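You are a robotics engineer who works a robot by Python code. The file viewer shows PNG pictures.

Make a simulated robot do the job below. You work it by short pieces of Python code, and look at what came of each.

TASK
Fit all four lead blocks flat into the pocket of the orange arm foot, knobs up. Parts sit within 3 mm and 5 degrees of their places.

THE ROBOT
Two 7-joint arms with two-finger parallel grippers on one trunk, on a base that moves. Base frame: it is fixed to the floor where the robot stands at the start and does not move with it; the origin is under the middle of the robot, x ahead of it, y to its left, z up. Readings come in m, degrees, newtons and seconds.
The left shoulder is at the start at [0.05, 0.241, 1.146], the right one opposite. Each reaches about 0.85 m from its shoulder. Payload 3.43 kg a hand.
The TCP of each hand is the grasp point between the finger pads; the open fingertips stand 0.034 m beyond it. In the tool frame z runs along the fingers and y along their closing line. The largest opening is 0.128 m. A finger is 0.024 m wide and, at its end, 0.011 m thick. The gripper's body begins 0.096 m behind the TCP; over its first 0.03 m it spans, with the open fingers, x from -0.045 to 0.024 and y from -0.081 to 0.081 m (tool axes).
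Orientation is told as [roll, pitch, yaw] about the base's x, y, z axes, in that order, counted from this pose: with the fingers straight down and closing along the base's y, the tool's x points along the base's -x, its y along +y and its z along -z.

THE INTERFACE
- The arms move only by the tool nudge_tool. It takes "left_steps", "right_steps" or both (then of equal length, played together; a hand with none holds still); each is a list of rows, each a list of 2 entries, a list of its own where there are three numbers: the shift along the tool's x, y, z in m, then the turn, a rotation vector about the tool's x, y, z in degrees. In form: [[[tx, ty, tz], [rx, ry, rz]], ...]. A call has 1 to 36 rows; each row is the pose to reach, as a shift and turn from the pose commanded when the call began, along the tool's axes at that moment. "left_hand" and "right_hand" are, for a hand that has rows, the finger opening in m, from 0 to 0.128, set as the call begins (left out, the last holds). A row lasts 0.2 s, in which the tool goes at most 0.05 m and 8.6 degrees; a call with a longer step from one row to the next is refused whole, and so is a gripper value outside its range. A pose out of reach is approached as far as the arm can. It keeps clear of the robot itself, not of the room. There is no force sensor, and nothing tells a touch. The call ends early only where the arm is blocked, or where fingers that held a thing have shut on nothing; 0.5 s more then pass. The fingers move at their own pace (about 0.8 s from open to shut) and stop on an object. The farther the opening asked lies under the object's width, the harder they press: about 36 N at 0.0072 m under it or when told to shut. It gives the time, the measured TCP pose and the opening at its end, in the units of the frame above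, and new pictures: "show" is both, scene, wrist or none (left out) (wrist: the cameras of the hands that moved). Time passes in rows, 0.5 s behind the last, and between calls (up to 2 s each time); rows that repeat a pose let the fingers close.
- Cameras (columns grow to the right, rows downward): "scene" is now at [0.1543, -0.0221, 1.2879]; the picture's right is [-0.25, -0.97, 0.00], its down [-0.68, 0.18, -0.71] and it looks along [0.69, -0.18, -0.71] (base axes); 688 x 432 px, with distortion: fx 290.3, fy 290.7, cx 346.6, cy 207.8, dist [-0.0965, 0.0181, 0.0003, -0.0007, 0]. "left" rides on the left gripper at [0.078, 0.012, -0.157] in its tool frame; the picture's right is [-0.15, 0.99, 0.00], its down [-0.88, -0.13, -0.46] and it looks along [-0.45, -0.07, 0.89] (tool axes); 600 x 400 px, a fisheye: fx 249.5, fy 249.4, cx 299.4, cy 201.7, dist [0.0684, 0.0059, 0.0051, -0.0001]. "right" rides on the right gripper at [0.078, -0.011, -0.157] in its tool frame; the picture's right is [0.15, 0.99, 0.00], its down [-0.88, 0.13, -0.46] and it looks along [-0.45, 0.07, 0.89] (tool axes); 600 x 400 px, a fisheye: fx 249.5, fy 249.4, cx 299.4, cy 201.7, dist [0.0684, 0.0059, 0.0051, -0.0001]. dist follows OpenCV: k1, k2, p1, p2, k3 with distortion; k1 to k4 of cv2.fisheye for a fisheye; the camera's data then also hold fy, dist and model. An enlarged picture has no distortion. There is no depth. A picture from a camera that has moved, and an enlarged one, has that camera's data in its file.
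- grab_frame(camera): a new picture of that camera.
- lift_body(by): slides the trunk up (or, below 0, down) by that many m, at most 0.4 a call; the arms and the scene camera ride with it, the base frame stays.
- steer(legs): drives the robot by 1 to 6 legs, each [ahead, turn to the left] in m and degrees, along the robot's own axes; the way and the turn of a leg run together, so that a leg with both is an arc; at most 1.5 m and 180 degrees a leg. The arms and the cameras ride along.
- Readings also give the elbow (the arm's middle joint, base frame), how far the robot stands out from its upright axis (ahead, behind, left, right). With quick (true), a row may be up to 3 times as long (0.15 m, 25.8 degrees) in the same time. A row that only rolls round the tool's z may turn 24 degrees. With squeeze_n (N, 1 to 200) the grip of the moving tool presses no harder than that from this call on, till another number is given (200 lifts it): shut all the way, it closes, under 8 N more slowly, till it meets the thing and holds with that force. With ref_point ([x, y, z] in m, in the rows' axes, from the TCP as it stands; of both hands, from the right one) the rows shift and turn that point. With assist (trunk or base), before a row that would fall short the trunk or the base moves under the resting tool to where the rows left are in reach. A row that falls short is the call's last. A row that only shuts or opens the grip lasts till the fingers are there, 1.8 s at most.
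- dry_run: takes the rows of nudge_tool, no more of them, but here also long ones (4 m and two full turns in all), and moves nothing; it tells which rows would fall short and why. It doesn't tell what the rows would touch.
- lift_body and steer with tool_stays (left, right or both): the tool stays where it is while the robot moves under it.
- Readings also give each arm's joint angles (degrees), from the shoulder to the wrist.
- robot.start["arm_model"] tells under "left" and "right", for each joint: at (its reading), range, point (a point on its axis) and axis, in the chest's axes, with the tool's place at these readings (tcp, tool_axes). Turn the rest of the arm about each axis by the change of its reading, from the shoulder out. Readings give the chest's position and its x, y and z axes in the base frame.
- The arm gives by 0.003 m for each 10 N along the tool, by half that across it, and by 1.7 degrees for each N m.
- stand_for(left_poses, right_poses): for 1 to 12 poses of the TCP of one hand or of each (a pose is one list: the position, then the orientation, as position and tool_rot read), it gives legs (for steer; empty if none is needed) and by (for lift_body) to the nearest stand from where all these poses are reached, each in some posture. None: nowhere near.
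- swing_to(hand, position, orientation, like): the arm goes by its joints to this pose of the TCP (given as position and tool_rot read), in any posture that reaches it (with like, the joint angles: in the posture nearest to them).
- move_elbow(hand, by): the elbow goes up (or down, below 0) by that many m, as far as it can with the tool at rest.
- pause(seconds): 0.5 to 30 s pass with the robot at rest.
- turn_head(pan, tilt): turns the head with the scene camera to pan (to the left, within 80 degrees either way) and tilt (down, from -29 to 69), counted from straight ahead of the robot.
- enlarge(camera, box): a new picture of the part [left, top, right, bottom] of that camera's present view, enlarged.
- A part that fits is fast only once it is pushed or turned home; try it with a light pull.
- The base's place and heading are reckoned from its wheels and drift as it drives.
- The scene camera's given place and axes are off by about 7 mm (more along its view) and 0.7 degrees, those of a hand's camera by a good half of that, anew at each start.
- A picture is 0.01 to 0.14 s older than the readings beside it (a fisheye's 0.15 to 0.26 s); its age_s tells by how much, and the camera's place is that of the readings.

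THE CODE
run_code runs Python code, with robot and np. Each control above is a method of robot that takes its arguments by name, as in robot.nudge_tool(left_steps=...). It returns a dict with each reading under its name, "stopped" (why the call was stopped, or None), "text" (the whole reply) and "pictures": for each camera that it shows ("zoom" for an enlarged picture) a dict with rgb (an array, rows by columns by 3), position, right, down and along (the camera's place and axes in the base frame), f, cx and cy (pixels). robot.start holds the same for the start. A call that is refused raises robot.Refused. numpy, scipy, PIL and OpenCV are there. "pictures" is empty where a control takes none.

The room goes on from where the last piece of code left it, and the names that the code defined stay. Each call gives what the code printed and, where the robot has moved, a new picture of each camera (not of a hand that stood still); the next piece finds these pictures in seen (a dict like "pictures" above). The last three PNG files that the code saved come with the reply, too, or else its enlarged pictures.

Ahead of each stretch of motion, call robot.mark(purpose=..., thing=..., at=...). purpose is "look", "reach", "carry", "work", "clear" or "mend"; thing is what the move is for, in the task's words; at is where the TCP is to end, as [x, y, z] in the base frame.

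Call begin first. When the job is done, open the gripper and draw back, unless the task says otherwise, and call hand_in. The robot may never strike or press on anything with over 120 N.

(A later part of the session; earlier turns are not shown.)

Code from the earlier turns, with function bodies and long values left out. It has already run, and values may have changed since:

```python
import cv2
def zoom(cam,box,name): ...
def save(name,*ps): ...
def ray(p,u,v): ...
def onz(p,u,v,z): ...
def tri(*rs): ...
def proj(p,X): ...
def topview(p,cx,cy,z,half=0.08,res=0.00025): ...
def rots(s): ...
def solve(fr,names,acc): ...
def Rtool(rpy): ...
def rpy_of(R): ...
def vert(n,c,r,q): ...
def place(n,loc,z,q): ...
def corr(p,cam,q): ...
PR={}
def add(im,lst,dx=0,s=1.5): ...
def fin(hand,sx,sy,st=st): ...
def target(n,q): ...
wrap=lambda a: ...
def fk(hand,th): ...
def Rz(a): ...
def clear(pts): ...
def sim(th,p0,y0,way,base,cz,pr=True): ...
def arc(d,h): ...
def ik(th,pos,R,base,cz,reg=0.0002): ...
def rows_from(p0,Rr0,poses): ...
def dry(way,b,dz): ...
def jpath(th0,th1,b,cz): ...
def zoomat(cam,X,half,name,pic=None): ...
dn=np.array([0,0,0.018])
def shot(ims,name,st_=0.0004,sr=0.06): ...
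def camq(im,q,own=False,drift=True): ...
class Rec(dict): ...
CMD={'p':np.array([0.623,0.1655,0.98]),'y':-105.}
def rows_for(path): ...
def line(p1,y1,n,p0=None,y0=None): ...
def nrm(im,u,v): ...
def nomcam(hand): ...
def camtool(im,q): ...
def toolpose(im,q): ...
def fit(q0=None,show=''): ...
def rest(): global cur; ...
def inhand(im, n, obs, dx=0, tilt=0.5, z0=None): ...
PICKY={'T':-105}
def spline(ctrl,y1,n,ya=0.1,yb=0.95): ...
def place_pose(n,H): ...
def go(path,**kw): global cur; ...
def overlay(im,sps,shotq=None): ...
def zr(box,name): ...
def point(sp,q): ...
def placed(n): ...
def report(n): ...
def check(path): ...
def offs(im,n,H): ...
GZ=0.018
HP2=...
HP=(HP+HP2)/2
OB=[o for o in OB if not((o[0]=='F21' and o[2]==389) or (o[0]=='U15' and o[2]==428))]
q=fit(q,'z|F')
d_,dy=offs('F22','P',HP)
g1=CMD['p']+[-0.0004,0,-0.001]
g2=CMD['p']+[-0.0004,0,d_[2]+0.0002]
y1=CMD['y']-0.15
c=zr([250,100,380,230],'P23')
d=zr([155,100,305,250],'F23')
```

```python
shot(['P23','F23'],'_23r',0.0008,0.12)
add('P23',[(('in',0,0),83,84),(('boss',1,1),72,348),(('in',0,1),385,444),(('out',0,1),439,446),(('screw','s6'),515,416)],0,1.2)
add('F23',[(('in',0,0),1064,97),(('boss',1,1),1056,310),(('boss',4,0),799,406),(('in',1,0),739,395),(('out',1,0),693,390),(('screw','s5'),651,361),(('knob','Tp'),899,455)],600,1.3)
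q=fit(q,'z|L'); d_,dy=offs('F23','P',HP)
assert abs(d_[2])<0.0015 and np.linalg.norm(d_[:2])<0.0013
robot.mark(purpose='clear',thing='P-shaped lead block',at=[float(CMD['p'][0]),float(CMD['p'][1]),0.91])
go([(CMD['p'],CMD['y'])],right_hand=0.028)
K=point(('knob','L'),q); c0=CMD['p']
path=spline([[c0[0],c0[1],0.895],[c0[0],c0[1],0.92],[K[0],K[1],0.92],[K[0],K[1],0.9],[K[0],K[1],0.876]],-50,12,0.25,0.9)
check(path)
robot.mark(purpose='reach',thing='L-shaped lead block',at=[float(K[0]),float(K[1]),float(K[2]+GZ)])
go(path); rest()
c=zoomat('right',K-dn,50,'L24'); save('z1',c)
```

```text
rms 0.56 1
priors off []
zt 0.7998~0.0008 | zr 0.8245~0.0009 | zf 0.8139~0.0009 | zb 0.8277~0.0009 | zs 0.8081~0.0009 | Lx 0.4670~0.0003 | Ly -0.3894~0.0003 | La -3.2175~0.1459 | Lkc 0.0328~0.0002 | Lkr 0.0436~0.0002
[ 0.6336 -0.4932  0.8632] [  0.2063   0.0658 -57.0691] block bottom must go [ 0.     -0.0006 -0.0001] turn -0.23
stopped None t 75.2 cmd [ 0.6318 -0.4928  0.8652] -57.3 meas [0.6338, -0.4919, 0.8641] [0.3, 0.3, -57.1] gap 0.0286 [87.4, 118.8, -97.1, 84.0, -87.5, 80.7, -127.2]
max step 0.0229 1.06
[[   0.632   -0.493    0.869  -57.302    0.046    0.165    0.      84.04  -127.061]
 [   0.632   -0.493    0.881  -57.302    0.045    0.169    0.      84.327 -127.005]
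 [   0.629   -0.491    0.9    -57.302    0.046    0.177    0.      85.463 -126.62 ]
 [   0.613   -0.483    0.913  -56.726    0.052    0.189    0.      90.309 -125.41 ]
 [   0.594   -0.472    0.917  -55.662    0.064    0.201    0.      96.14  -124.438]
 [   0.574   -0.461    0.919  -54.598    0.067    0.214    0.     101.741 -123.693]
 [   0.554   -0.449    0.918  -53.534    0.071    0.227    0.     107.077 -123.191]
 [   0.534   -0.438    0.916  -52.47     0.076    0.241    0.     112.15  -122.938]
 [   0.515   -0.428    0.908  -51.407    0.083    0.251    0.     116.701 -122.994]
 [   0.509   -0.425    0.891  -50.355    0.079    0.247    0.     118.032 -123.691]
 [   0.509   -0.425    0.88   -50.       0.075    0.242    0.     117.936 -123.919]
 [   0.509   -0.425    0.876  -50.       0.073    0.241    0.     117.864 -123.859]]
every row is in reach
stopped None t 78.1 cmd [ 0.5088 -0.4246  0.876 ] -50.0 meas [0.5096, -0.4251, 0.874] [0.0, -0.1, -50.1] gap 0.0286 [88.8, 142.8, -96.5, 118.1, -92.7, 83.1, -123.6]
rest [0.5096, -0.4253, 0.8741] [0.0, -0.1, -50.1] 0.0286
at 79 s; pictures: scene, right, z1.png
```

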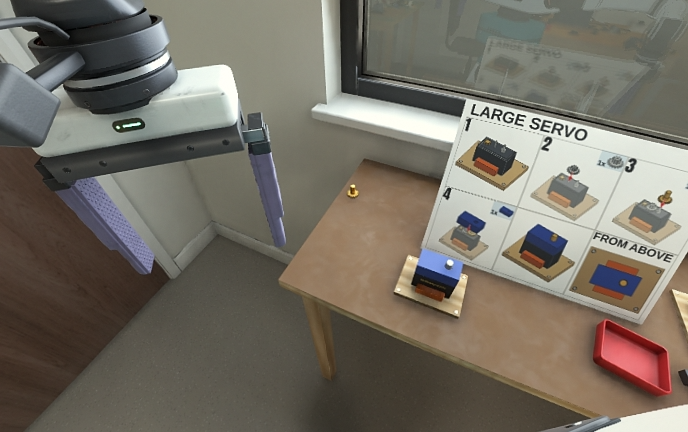

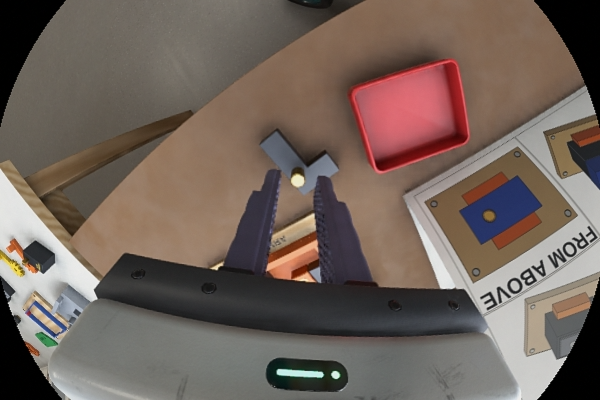

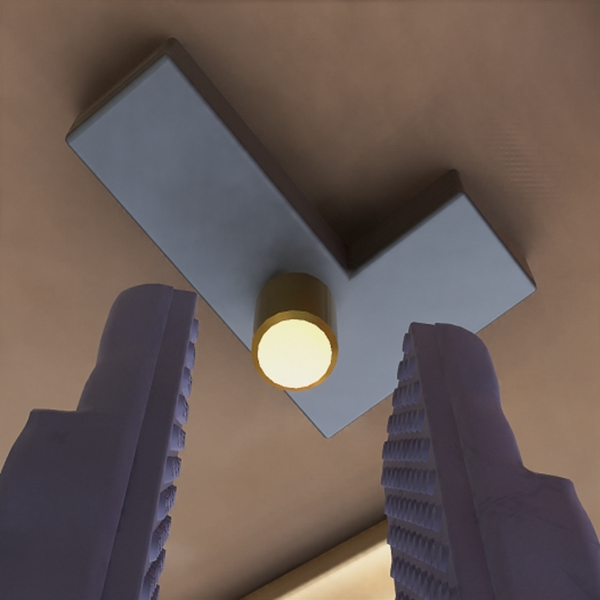

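```python
shot(['L24'],'_24r',0.0008,0.12)
add('L24',[(('knob','L'),295,353),(('top','L',1,0),166,53),(('top','L',2,0),65,140),(('top','L',2,3),327,439),(('top','L',0,3),538,288),(('top','L',0,2),464,192),(('top','L',1,2),351,277),(('bot','L',0,2),456,169),(('bot','L',1,0),172,36)])
q=fit(q,'z|L'); K=point(('knob','L'),q)
tp,tR=toolpose('L24',q); print(tp,rpy_of(tR),'knob in tool',tR.T@(K-tp))
goal=CMD['p']+(K+[0,0,GZ]-tp); print(goal)
assert np.linalg.norm(goal[:2]-CMD['p'][:2])<0.004 and 0.846<goal[2]<0.854
go(line(goal,CMD['y'],4))
go([(goal,CMD['y'])],right_hand=0.0); rest()
c=zr([245,125,355,235],'L25'); save('z1',c)
```

```text
rms 0.56 1
priors off []
zt 0.7998~0.0008 | zr 0.8245~0.0009 | zf 0.8139~0.0009 | zb 0.8277~0.0009 | zs 0.8081~0.0009 | Lx 0.4670~0.0003 | Ly -0.3894~0.0003 | La -3.2408~0.1219 | Lkc 0.0328~0.0001 | Lkr 0.0437~0.0001
[ 0.5098 -0.4263  0.8731] [  0.0559  -0.2627 -50.1639] knob in tool [0.0021 0.0002 0.0419]
[ 0.5077 -0.4229  0.852 ]
stopped None t 79.7 cmd [ 0.5077 -0.4229  0.852 ] -50.0 meas [0.5083, -0.4244, 0.8511] [-0.1, -0.2, -50.1] gap 0.0286 [89.3, 142.2, -101.3, 117.8, -95.2, 79.4, -122.9]
stopped None t 80.5 cmd [ 0.5077 -0.4229  0.852 ] -50.0 meas [0.508, -0.424, 0.8511] [0.0, 0.2, -49.9] gap 0.0125 [89.3, 142.2, -101.2, 117.6, -94.7, 79.4, -123.5]
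rest [0.508, -0.424, 0.8511] [0.0, 0.2, -49.9] 0.0125
at 81 s; pictures: scene, right, z1.png
```

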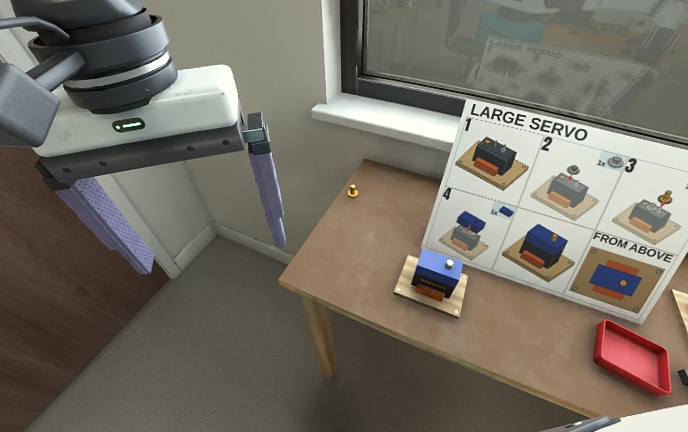

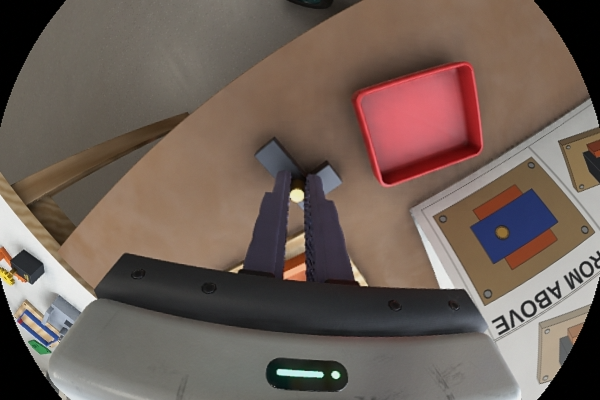

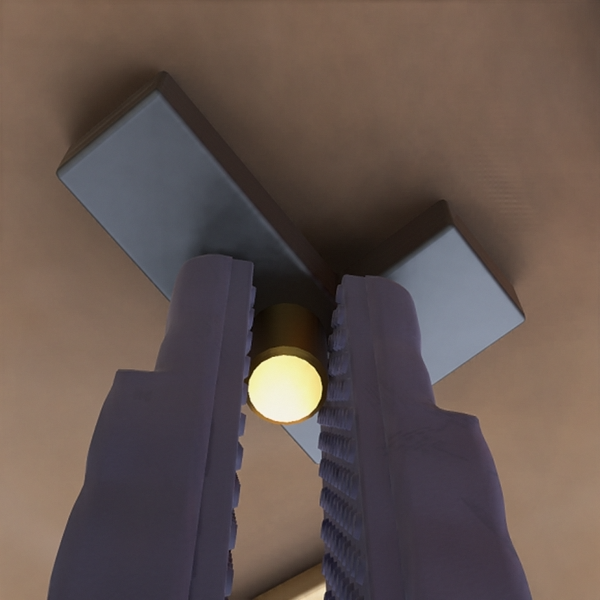

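```python
PICKY['L']=-50
LOBS=[(('knob',),285,388),(('top',1,0),158,89),(('top',2,0),56,176),(('top',0,3),526,319),(('top',0,2),452,224),(('bot',0,2),444,198),(('bot',1,0),164,69)]
HL=inhand('L25','L',LOBS,z0=0.018)
pL,yL=place_pose('L',HL); yL=wrap(yL); print(pL,yL)
c0=CMD['p']
path=spline([[c0[0],c0[1],0.885],[c0[0],c0[1],0.912],[pL[0],pL[1],0.915],[pL[0],pL[1],0.905],[pL[0],pL[1],pL[2]+0.021]],yL,19,0.1,0.85)
check(path)
```

```text
in hand (yaw-0 base axes) [ 0.001   0.0001 -0.0191 46.8717  0.1928 -0.2426] res [ 0.6 -0.5 -1.4  0.7 -0.3 -1.7  0.5  0.3  0.7  0.3 -0.   0.1  0.1  0.9  0.4 -0.5 -1.1]
[ 0.5829 -0.5086  0.8643] -146.14419279672302
max step 0.0124 7.67
[[   0.508   -0.423    0.853  -50.       0.069    0.231    0.     117.705 -123.369]
 [   0.508   -0.423    0.857  -50.031    0.069    0.232    0.     117.845 -123.314]
 [   0.508   -0.423    0.864  -52.801    0.07     0.235    0.     118.047 -120.666]
 [   0.508   -0.423    0.873  -59.682    0.072    0.24     0.     118.237 -114.062]
 [   0.509   -0.424    0.885  -67.349    0.076    0.245    0.     118.191 -106.878]
 [   0.512   -0.427    0.896  -75.016    0.08     0.248    0.     117.324 -100.016]
 [   0.518   -0.435    0.904  -82.683    0.082    0.248    0.     115.187  -93.562]
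 [   0.526   -0.443    0.908  -90.35     0.083    0.245    0.     112.456  -87.251]
 [   0.534   -0.453    0.911  -98.017    0.084    0.241    0.     109.551  -80.978]
 [   0.542   -0.462    0.912 -105.684    0.085    0.238    0.     106.548  -74.74 ]
 [   0.55    -0.471    0.913 -113.351    0.087    0.235    0.     103.46   -68.546]
 [   0.558   -0.481    0.913 -121.018    0.09     0.232    0.     100.291  -62.402]
 [   0.566   -0.49     0.912 -128.686    0.093    0.229    0.      97.037  -56.314]
 [   0.575   -0.499    0.911 -136.353    0.081    0.226    0.      93.711  -50.262]
 [   0.581   -0.507    0.906 -143.271    0.073    0.223    0.      90.942  -44.669]
 [   0.583   -0.508    0.897 -146.105    0.07     0.219    0.      90.237  -42.124]
 [   0.583   -0.509    0.89  -146.144    0.068    0.217    0.      90.108  -42.086]
 [   0.583   -0.509    0.887 -146.144    0.066    0.216    0.      90.054  -42.072]
 [   0.583   -0.509    0.885 -146.144    0.066    0.215    0.      90.036  -42.067]]
every row is in reach
at 81 s; pictures: scene
```

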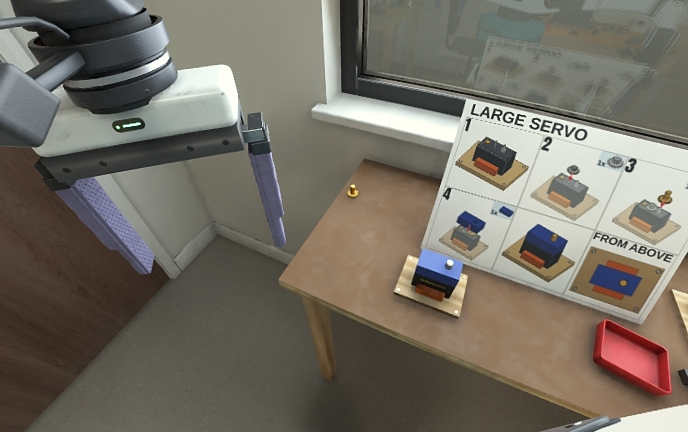

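```python
robot.mark(purpose='carry',thing='L-shaped lead block',at=[float(x) for x in pL])
go(path); rest()
c=zr([235,120,355,240],'L26'); d=zoomat('right',place('F',[0.055,0.044],0.825,q),90,'F26'); save('z1',c,d)
```

```text
stopped None t 85.2 cmd [ 0.5829 -0.5086  0.8853] -146.14 meas [0.5829, -0.5081, 0.8851] [-0.3, -0.1, -146.0] gap 0.0125 [88.0, 127.9, -93.8, 90.2, -88.6, 84.8, -41.0]
rest [0.583, -0.5077, 0.8852] [-0.3, -0.1, -145.9] 0.0125
at 86 s; pictures: scene, right, z1.png
```

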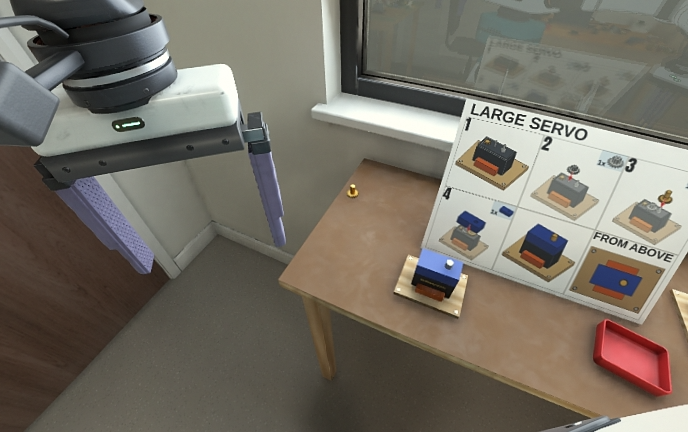

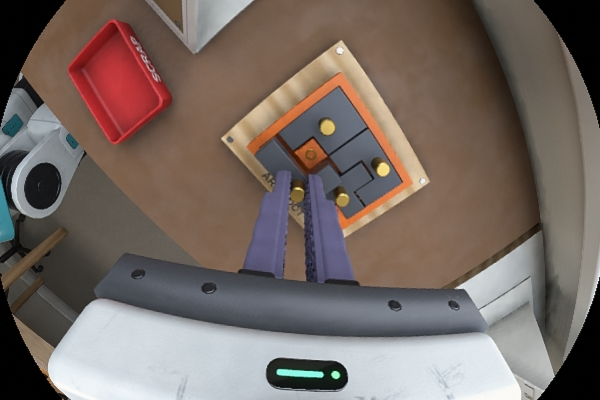

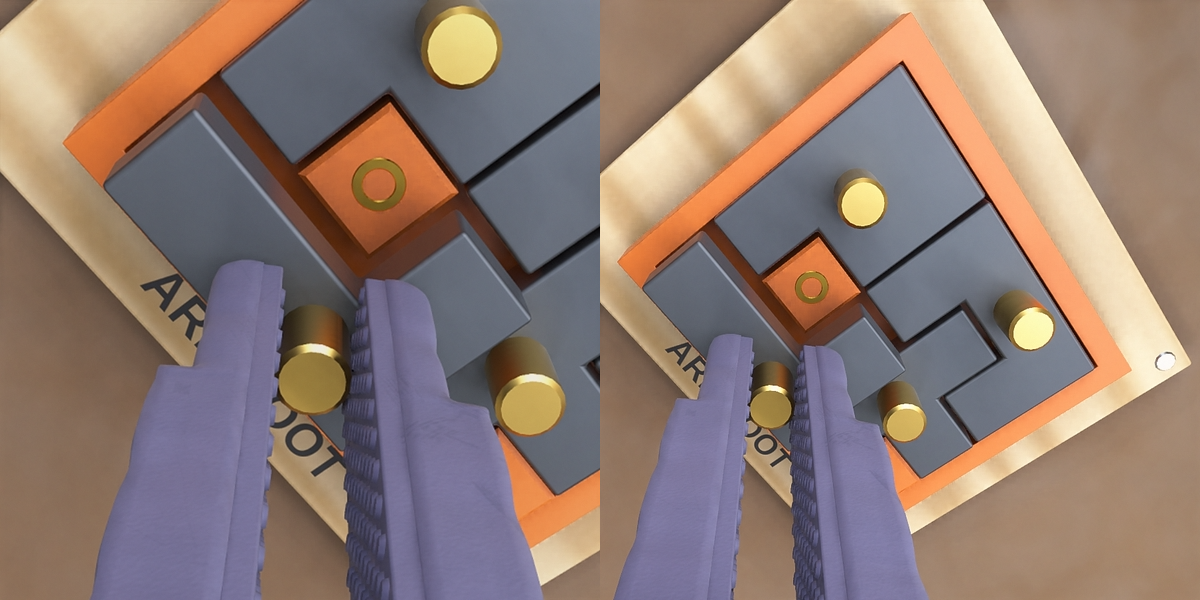

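```python
shot(['L26','F26'],'_26r',0.0008,0.12); placed('P')
add('L26',[(('out',0,0),63,143),(('boss',1,1),379,184),(('knob','Tp'),530,409),(('knob','Pp'),461,49),(('top','Pp',2,3),219,75),(('top','Pp',1,3),292,165),(('top','Pp',0,2),467,184),(('top','Up',2,2),526,275)],0,1.3)
add('F26',[(('out',0,1),910,14),(('in',0,1),903,61),(('out',1,1),1131,370),(('in',1,1),1098,367),(('screw','s7'),1165,361),(('knob','Up'),1032,330),(('top','Pp',0,0),986,197),(('top','Up',0,2),976,442),(('top','Tp',1,0),921,478)],600,1.2)
q=fit(q,'z|F|right'); report('T'); report('U'); report('P')
HL2=inhand('L26','L',[(('knob',),312,382),(('top',1,0),196,106),(('top',2,0),103,187),(('top',0,3),532,319),(('top',0,2),464,231),(('bot',0,2),457,208),(('bot',1,0),202,90)],z0=0.019)
d_,dy=offs('F26','L',HL2)
```

```text
rms 0.57 1
out L26 top (467, 184) [-3.3  0. ]
priors off []
rightt0 0.0018~0.0002 | rightr0 0.0448~0.0706 | rightt1 -0.0039~0.0005 | rightr1 -0.0861~0.0589 | rightt2 -0.0006~0.0008 | rightr2 0.0601~0.0545 | zt 0.7998~0.0008 | zr 0.8246~0.0009 | zf 0.8141~0.0009 | zb 0.8277~0.0009 | zs 0.8081~0.0009 | Fx 0.5783~0.0003 | Fy -0.4644~0.0003 | Fa -9.2595~0.0640
T off (far,left,up) mm [-0.39  0.08 -0.06] deg -0.19
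U off (far,left,up) mm [-0.52  0.31 -0.02] deg -0.92
P off (far,left,up) mm [0.22 0.68 0.07] deg 0.23
in hand (yaw-0 base axes) [ 0.0008  0.     -0.0189 46.7244  0.1461 -0.2384] res [ 0.2 -1.4 -1.   1.9 -0.4 -1.7  0.2 -0.1  1.   0.8  0.1  0.1 -0.1  0.4  0.3 -0.5  0.1]
[ 0.5828 -0.5076  0.8847] [  -0.3309   -0.1849 -145.8294] block bottom must go [ 0.0004 -0.0015 -0.0205] turn -0.15
at 86 s; pictures: none, as the robot has not moved
```

```python
HL=(HL+HL2)/2
go(line(CMD['p']+d_+[0,0,0.015],CMD['y']+dy,3)); rest()
c=zr([235,120,355,240],'L27'); d=zr([285,70,445,230],'F27'); save('z1',c,d)
```

```text
stopped None t 86.6 cmd [ 0.5833 -0.5101  0.8799] -146.3 meas [0.5844, -0.5092, 0.8794] [-0.3, -0.1, -145.9] gap 0.0125 [88.1, 127.6, -94.9, 89.5, -88.6, 83.9, -41.5]
rest [0.5846, -0.5091, 0.8796] [-0.3, -0.1, -145.9] 0.0125
at 87 s; pictures: scene, right, z1.png
```

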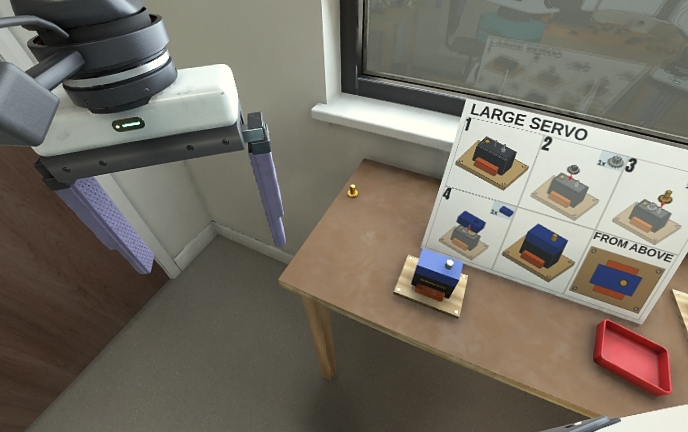

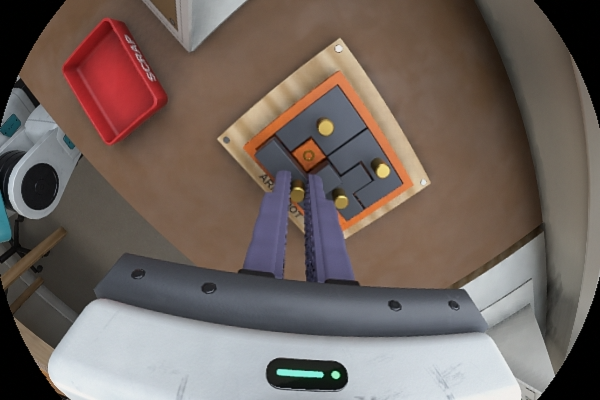

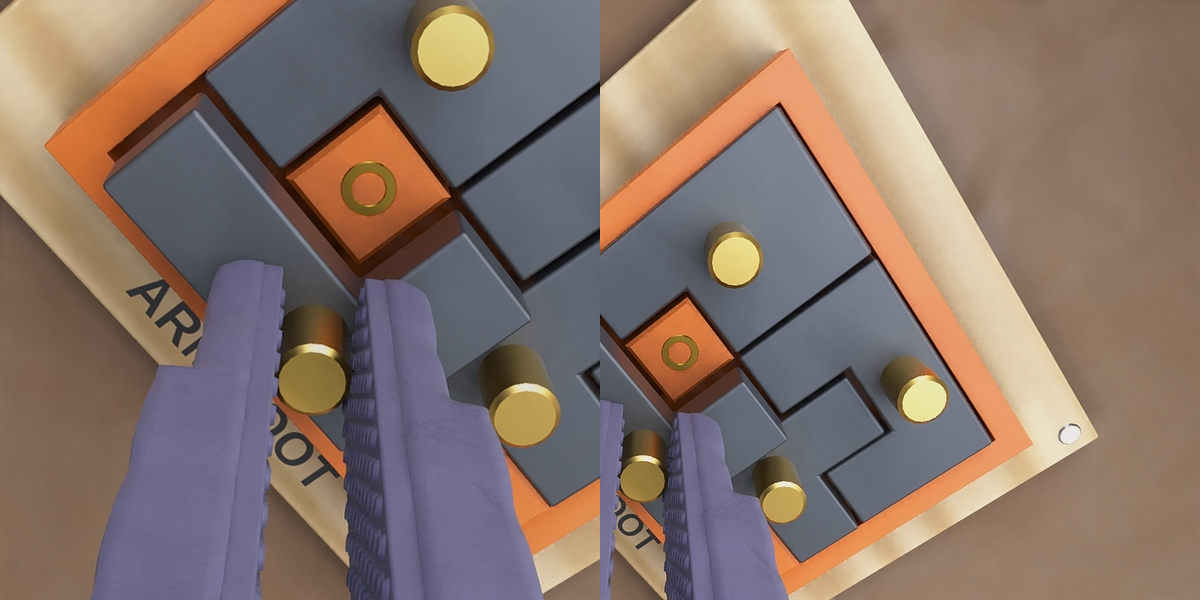

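```python
OB=[o for o in OB if not(o[0]=='L26' and o[2]==467)]
shot(['L27','F27'],'_27r',0.0008,0.12)
add('L27',[(('out',0,0),44,146),(('in',0,0),107,154),(('boss',1,1),369,188),(('knob','Tp'),525,419),(('knob','Pp'),453,49),(('top','Pp',2,3),205,76),(('top','Pp',1,3),280,169),(('top','Up',2,2),520,283)],0,1.3)
add('F27',[(('out',0,1),788,50),(('in',0,1),780,102),(('out',1,1),1033,443),(('in',1,1),996,440),(('screw','s7'),1070,434),(('knob','Up'),923,400),(('top','Up',0,2),860,524),(('top','Tp',1,0),799,563)],600,1.2)
q=fit(q,'z|F'); d_,dy=offs('F27','L',HL)
```

```text
rms 0.57 1
priors off []
zt 0.7998~0.0008 | zr 0.8246~0.0009 | zf 0.8141~0.0009 | zb 0.8277~0.0009 | zs 0.8081~0.0009 | Fx 0.5784~0.0003 | Fy -0.4645~0.0002 | Fa -9.2497~0.0633
[ 0.5834 -0.5098  0.8787] [  -0.2967   -0.1092 -145.8026] block bottom must go [-0.0002  0.0007 -0.0143] turn -0.25
at 87 s; pictures: none, as the robot has not moved
```

```python
g1=CMD['p']+[-0.0002,0.0002,-0.001]; g2=CMD['p']+[-0.0002,0.0002,d_[2]]; y1=CMD['y']-0.15
go([(g1,y1)]+line(g2,y1,5,p0=g1,y0=y1)); rest()
c=zr([235,120,355,240],'L28'); d=zr([285,68,447,230],'F28'); save('z1',c,d)
```

```text
stopped None t 88.5 cmd [ 0.5831 -0.5099  0.8656] -146.45 meas [0.5825, -0.5085, 0.865] [-0.3, -0.1, -146.3] gap 0.0125 [88.4, 127.4, -97.5, 89.6, -88.8, 81.5, -40.9]
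rest [0.5825, -0.5084, 0.865] [-0.3, -0.1, -146.3] 0.0125
at 89 s; pictures: scene, right, z1.png
```

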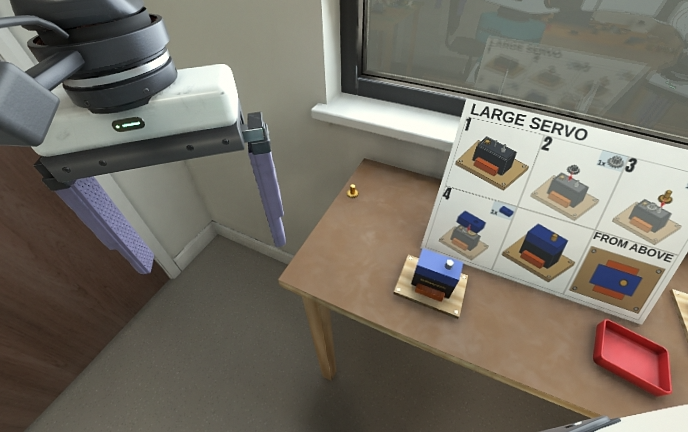

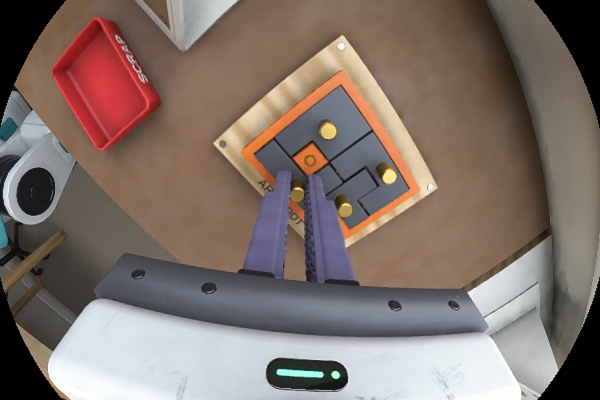

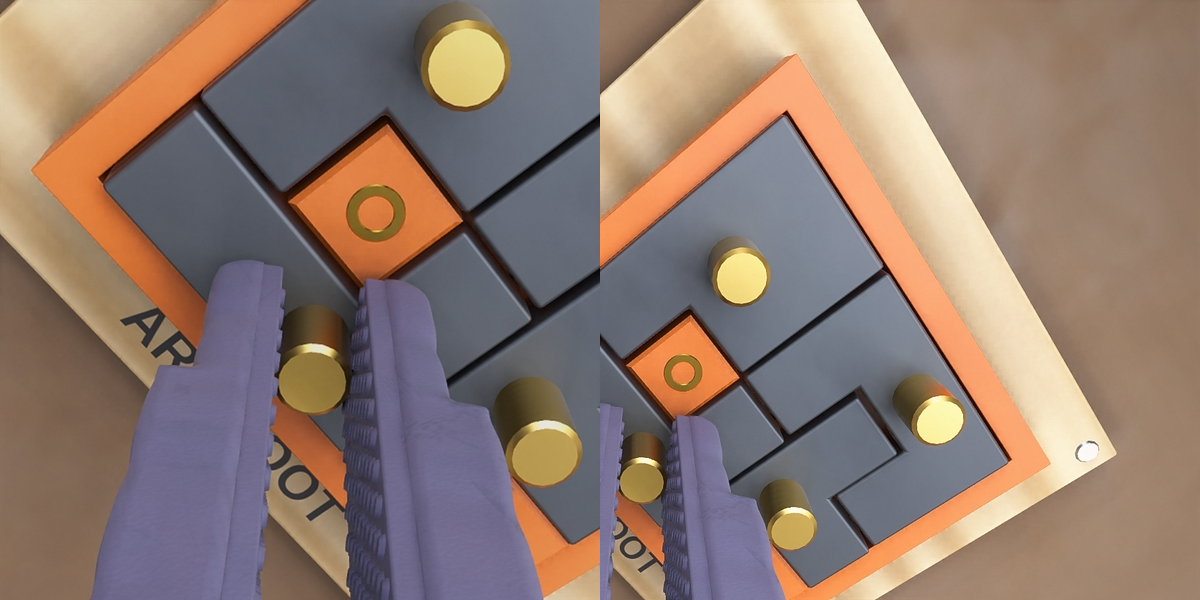

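```python
c0=CMD['p'].copy(); end=[0.565,-0.52,0.99]
robot.mark(purpose='clear',thing='L-shaped lead block',at=end)
go([(CMD['p'],CMD['y'])],right_hand=0.026)
path=spline([[c0[0],c0[1],0.92],[c0[0],c0[1],0.95],end],CMD['y'],8)
go(path); rest()
d=zoomat('right',place('F',[0.055,0.044],0.825,q),62,'F29'); save('z1',{'rgb':cv2.resize(d['rgb'],None,fx=2,fy=2,interpolation=cv2.INTER_CUBIC)})
```

```text
stopped None t 89.8 cmd [ 0.5831 -0.5099  0.8656] -146.45 meas [0.5825, -0.5084, 0.865] [-0.2, -0.1, -146.3] gap 0.0264 [88.4, 127.4, -97.5, 89.5, -88.8, 81.4, -40.9]
max step 0.0213 0.0
stopped None t 91.9 cmd [ 0.565 -0.52   0.99 ] -146.45 meas [0.5648, -0.5202, 0.9895] [-0.1, 0.1, -146.2] gap 0.0264 [82.7, 130.4, -74.9, 88.7, -85.3, 99.7, -43.6]
rest [0.5651, -0.5206, 0.989] [-0.1, 0.0, -146.2] 0.0264
at 92 s; pictures: scene, right, z1.png
```

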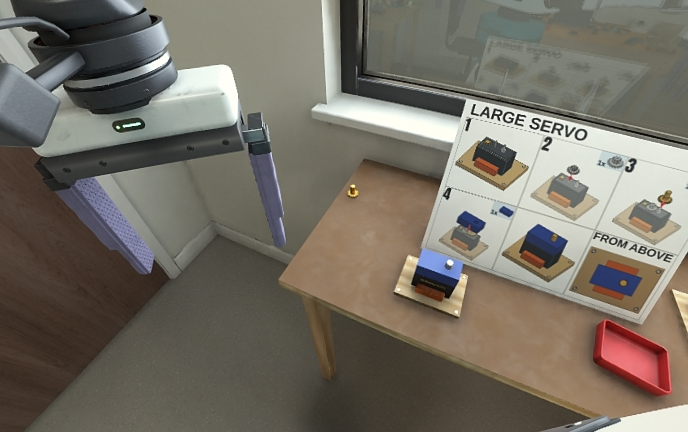

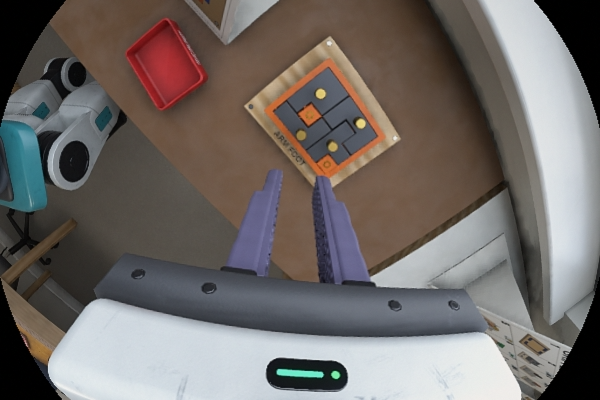

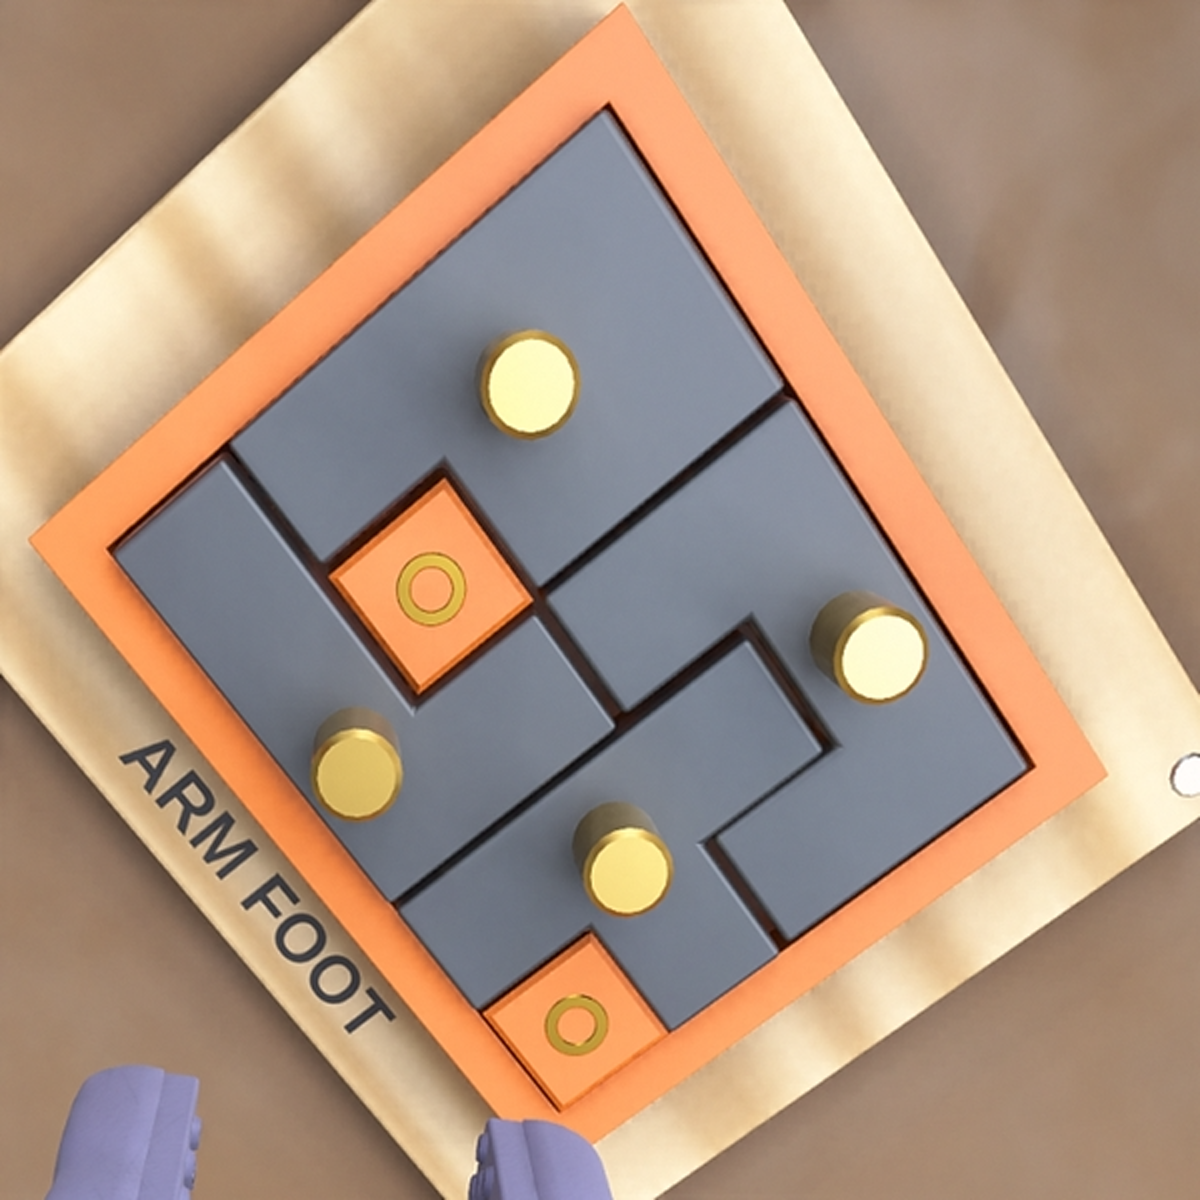

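```python
placed('L'); shot(['F29'],'_29r',0.0008,0.12); shot(['L28','F28'],'_28r',0.0008,0.12)
for n in 'TUPL': PR[n+'pz']=(0,0.005)
o=[(('out',0,0),29,541),(('in',0,0),106,549),(('in',0,1),609,101),(('out',1,1),1109,775),(('in',1,1),1035,767),(('boss',1,1),432,589),(('boss',4,0),576,1025),
(('knob','Pp'),530,385),(('knob','Up'),882,657),(('knob','Tp'),628,874),(('knob','Lp'),356,777),
(('top','Pp',2,3),231,443),(('top','Pp',1,3),322,563),(('top','Pp',0,2),536,590),(('top','Pp',0,0),783,384),
(('top','Up',3,2),548,598),(('top','Up',2,2),622,713),(('top','Up',3,0),792,399),(('top','Up',0,2),789,941),(('top','Up',1,2),720,837),(('top','Up',0,0),1028,769),
(('top','Tp',0,2),400,908),(('top','Tp',0,1),479,1010),(('top','Tp',1,0),672,1031),(('top','Tp',2,0),777,952),(('top','Tp',3,2),746,640),(('top','Tp',3,1),821,752),
(('top','Lp',2,0),113,554),(('top','Lp',1,0),221,458),(('top','Lp',0,2),536,616),(('top','Lp',0,3),615,726),(('top','Lp',2,3),393,905)]
add('F29',[(s,(u-.5)/2,(v-.5)/2) for s,u,v in o],0,1.0)
add('L28',[(('out',0,0),31,170),(('in',0,0),98,178),(('boss',1,1),376,213),(('knob','Tp'),544,456),(('knob','Pp'),466,66),(('knob','Lp'),312,382),(('top','Lp',1,0),196,106),(('top','Lp',2,0),103,187),(('top','Lp',0,3),532,319),(('top','Lp',0,2),464,231)],0,1.3)
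add('F28',[(('in',0,1),787,111),(('in',1,1),1011,462),(('knob','Up'),938,421)],600,1.2)
q=fit(q,'z')
for n in 'TUPL': report(n)
print('gear now',onz(corr(seen['scene'],'scene',q),352.3,193.5,0.805))
```

```text
rms 0.6 1
out F29 top (359.75, 418.25) [-2.9  1. ]
priors off []
zt 0.7998~0.0008 | zr 0.8245~0.0009 | zf 0.8141~0.0009 | zb 0.8276~0.0009 | zs 0.8080~0.0009
T off (far,left,up) mm [-0.52  0.03 -0.1 ] deg -0.29
U off (far,left,up) mm [-0.33  0.31 -0.51] deg -0.46
P off (far,left,up) mm [ 0.07  0.8  -0.01] deg 0.04
L off (far,left,up) mm [-0.46 -0.12  0.15] deg -0.14
gear now [0.7931 0.2322 0.805 ]
at 92 s; pictures: none, as the robot has not moved
```

Request:
hand_in()

```text
Handed in.
```

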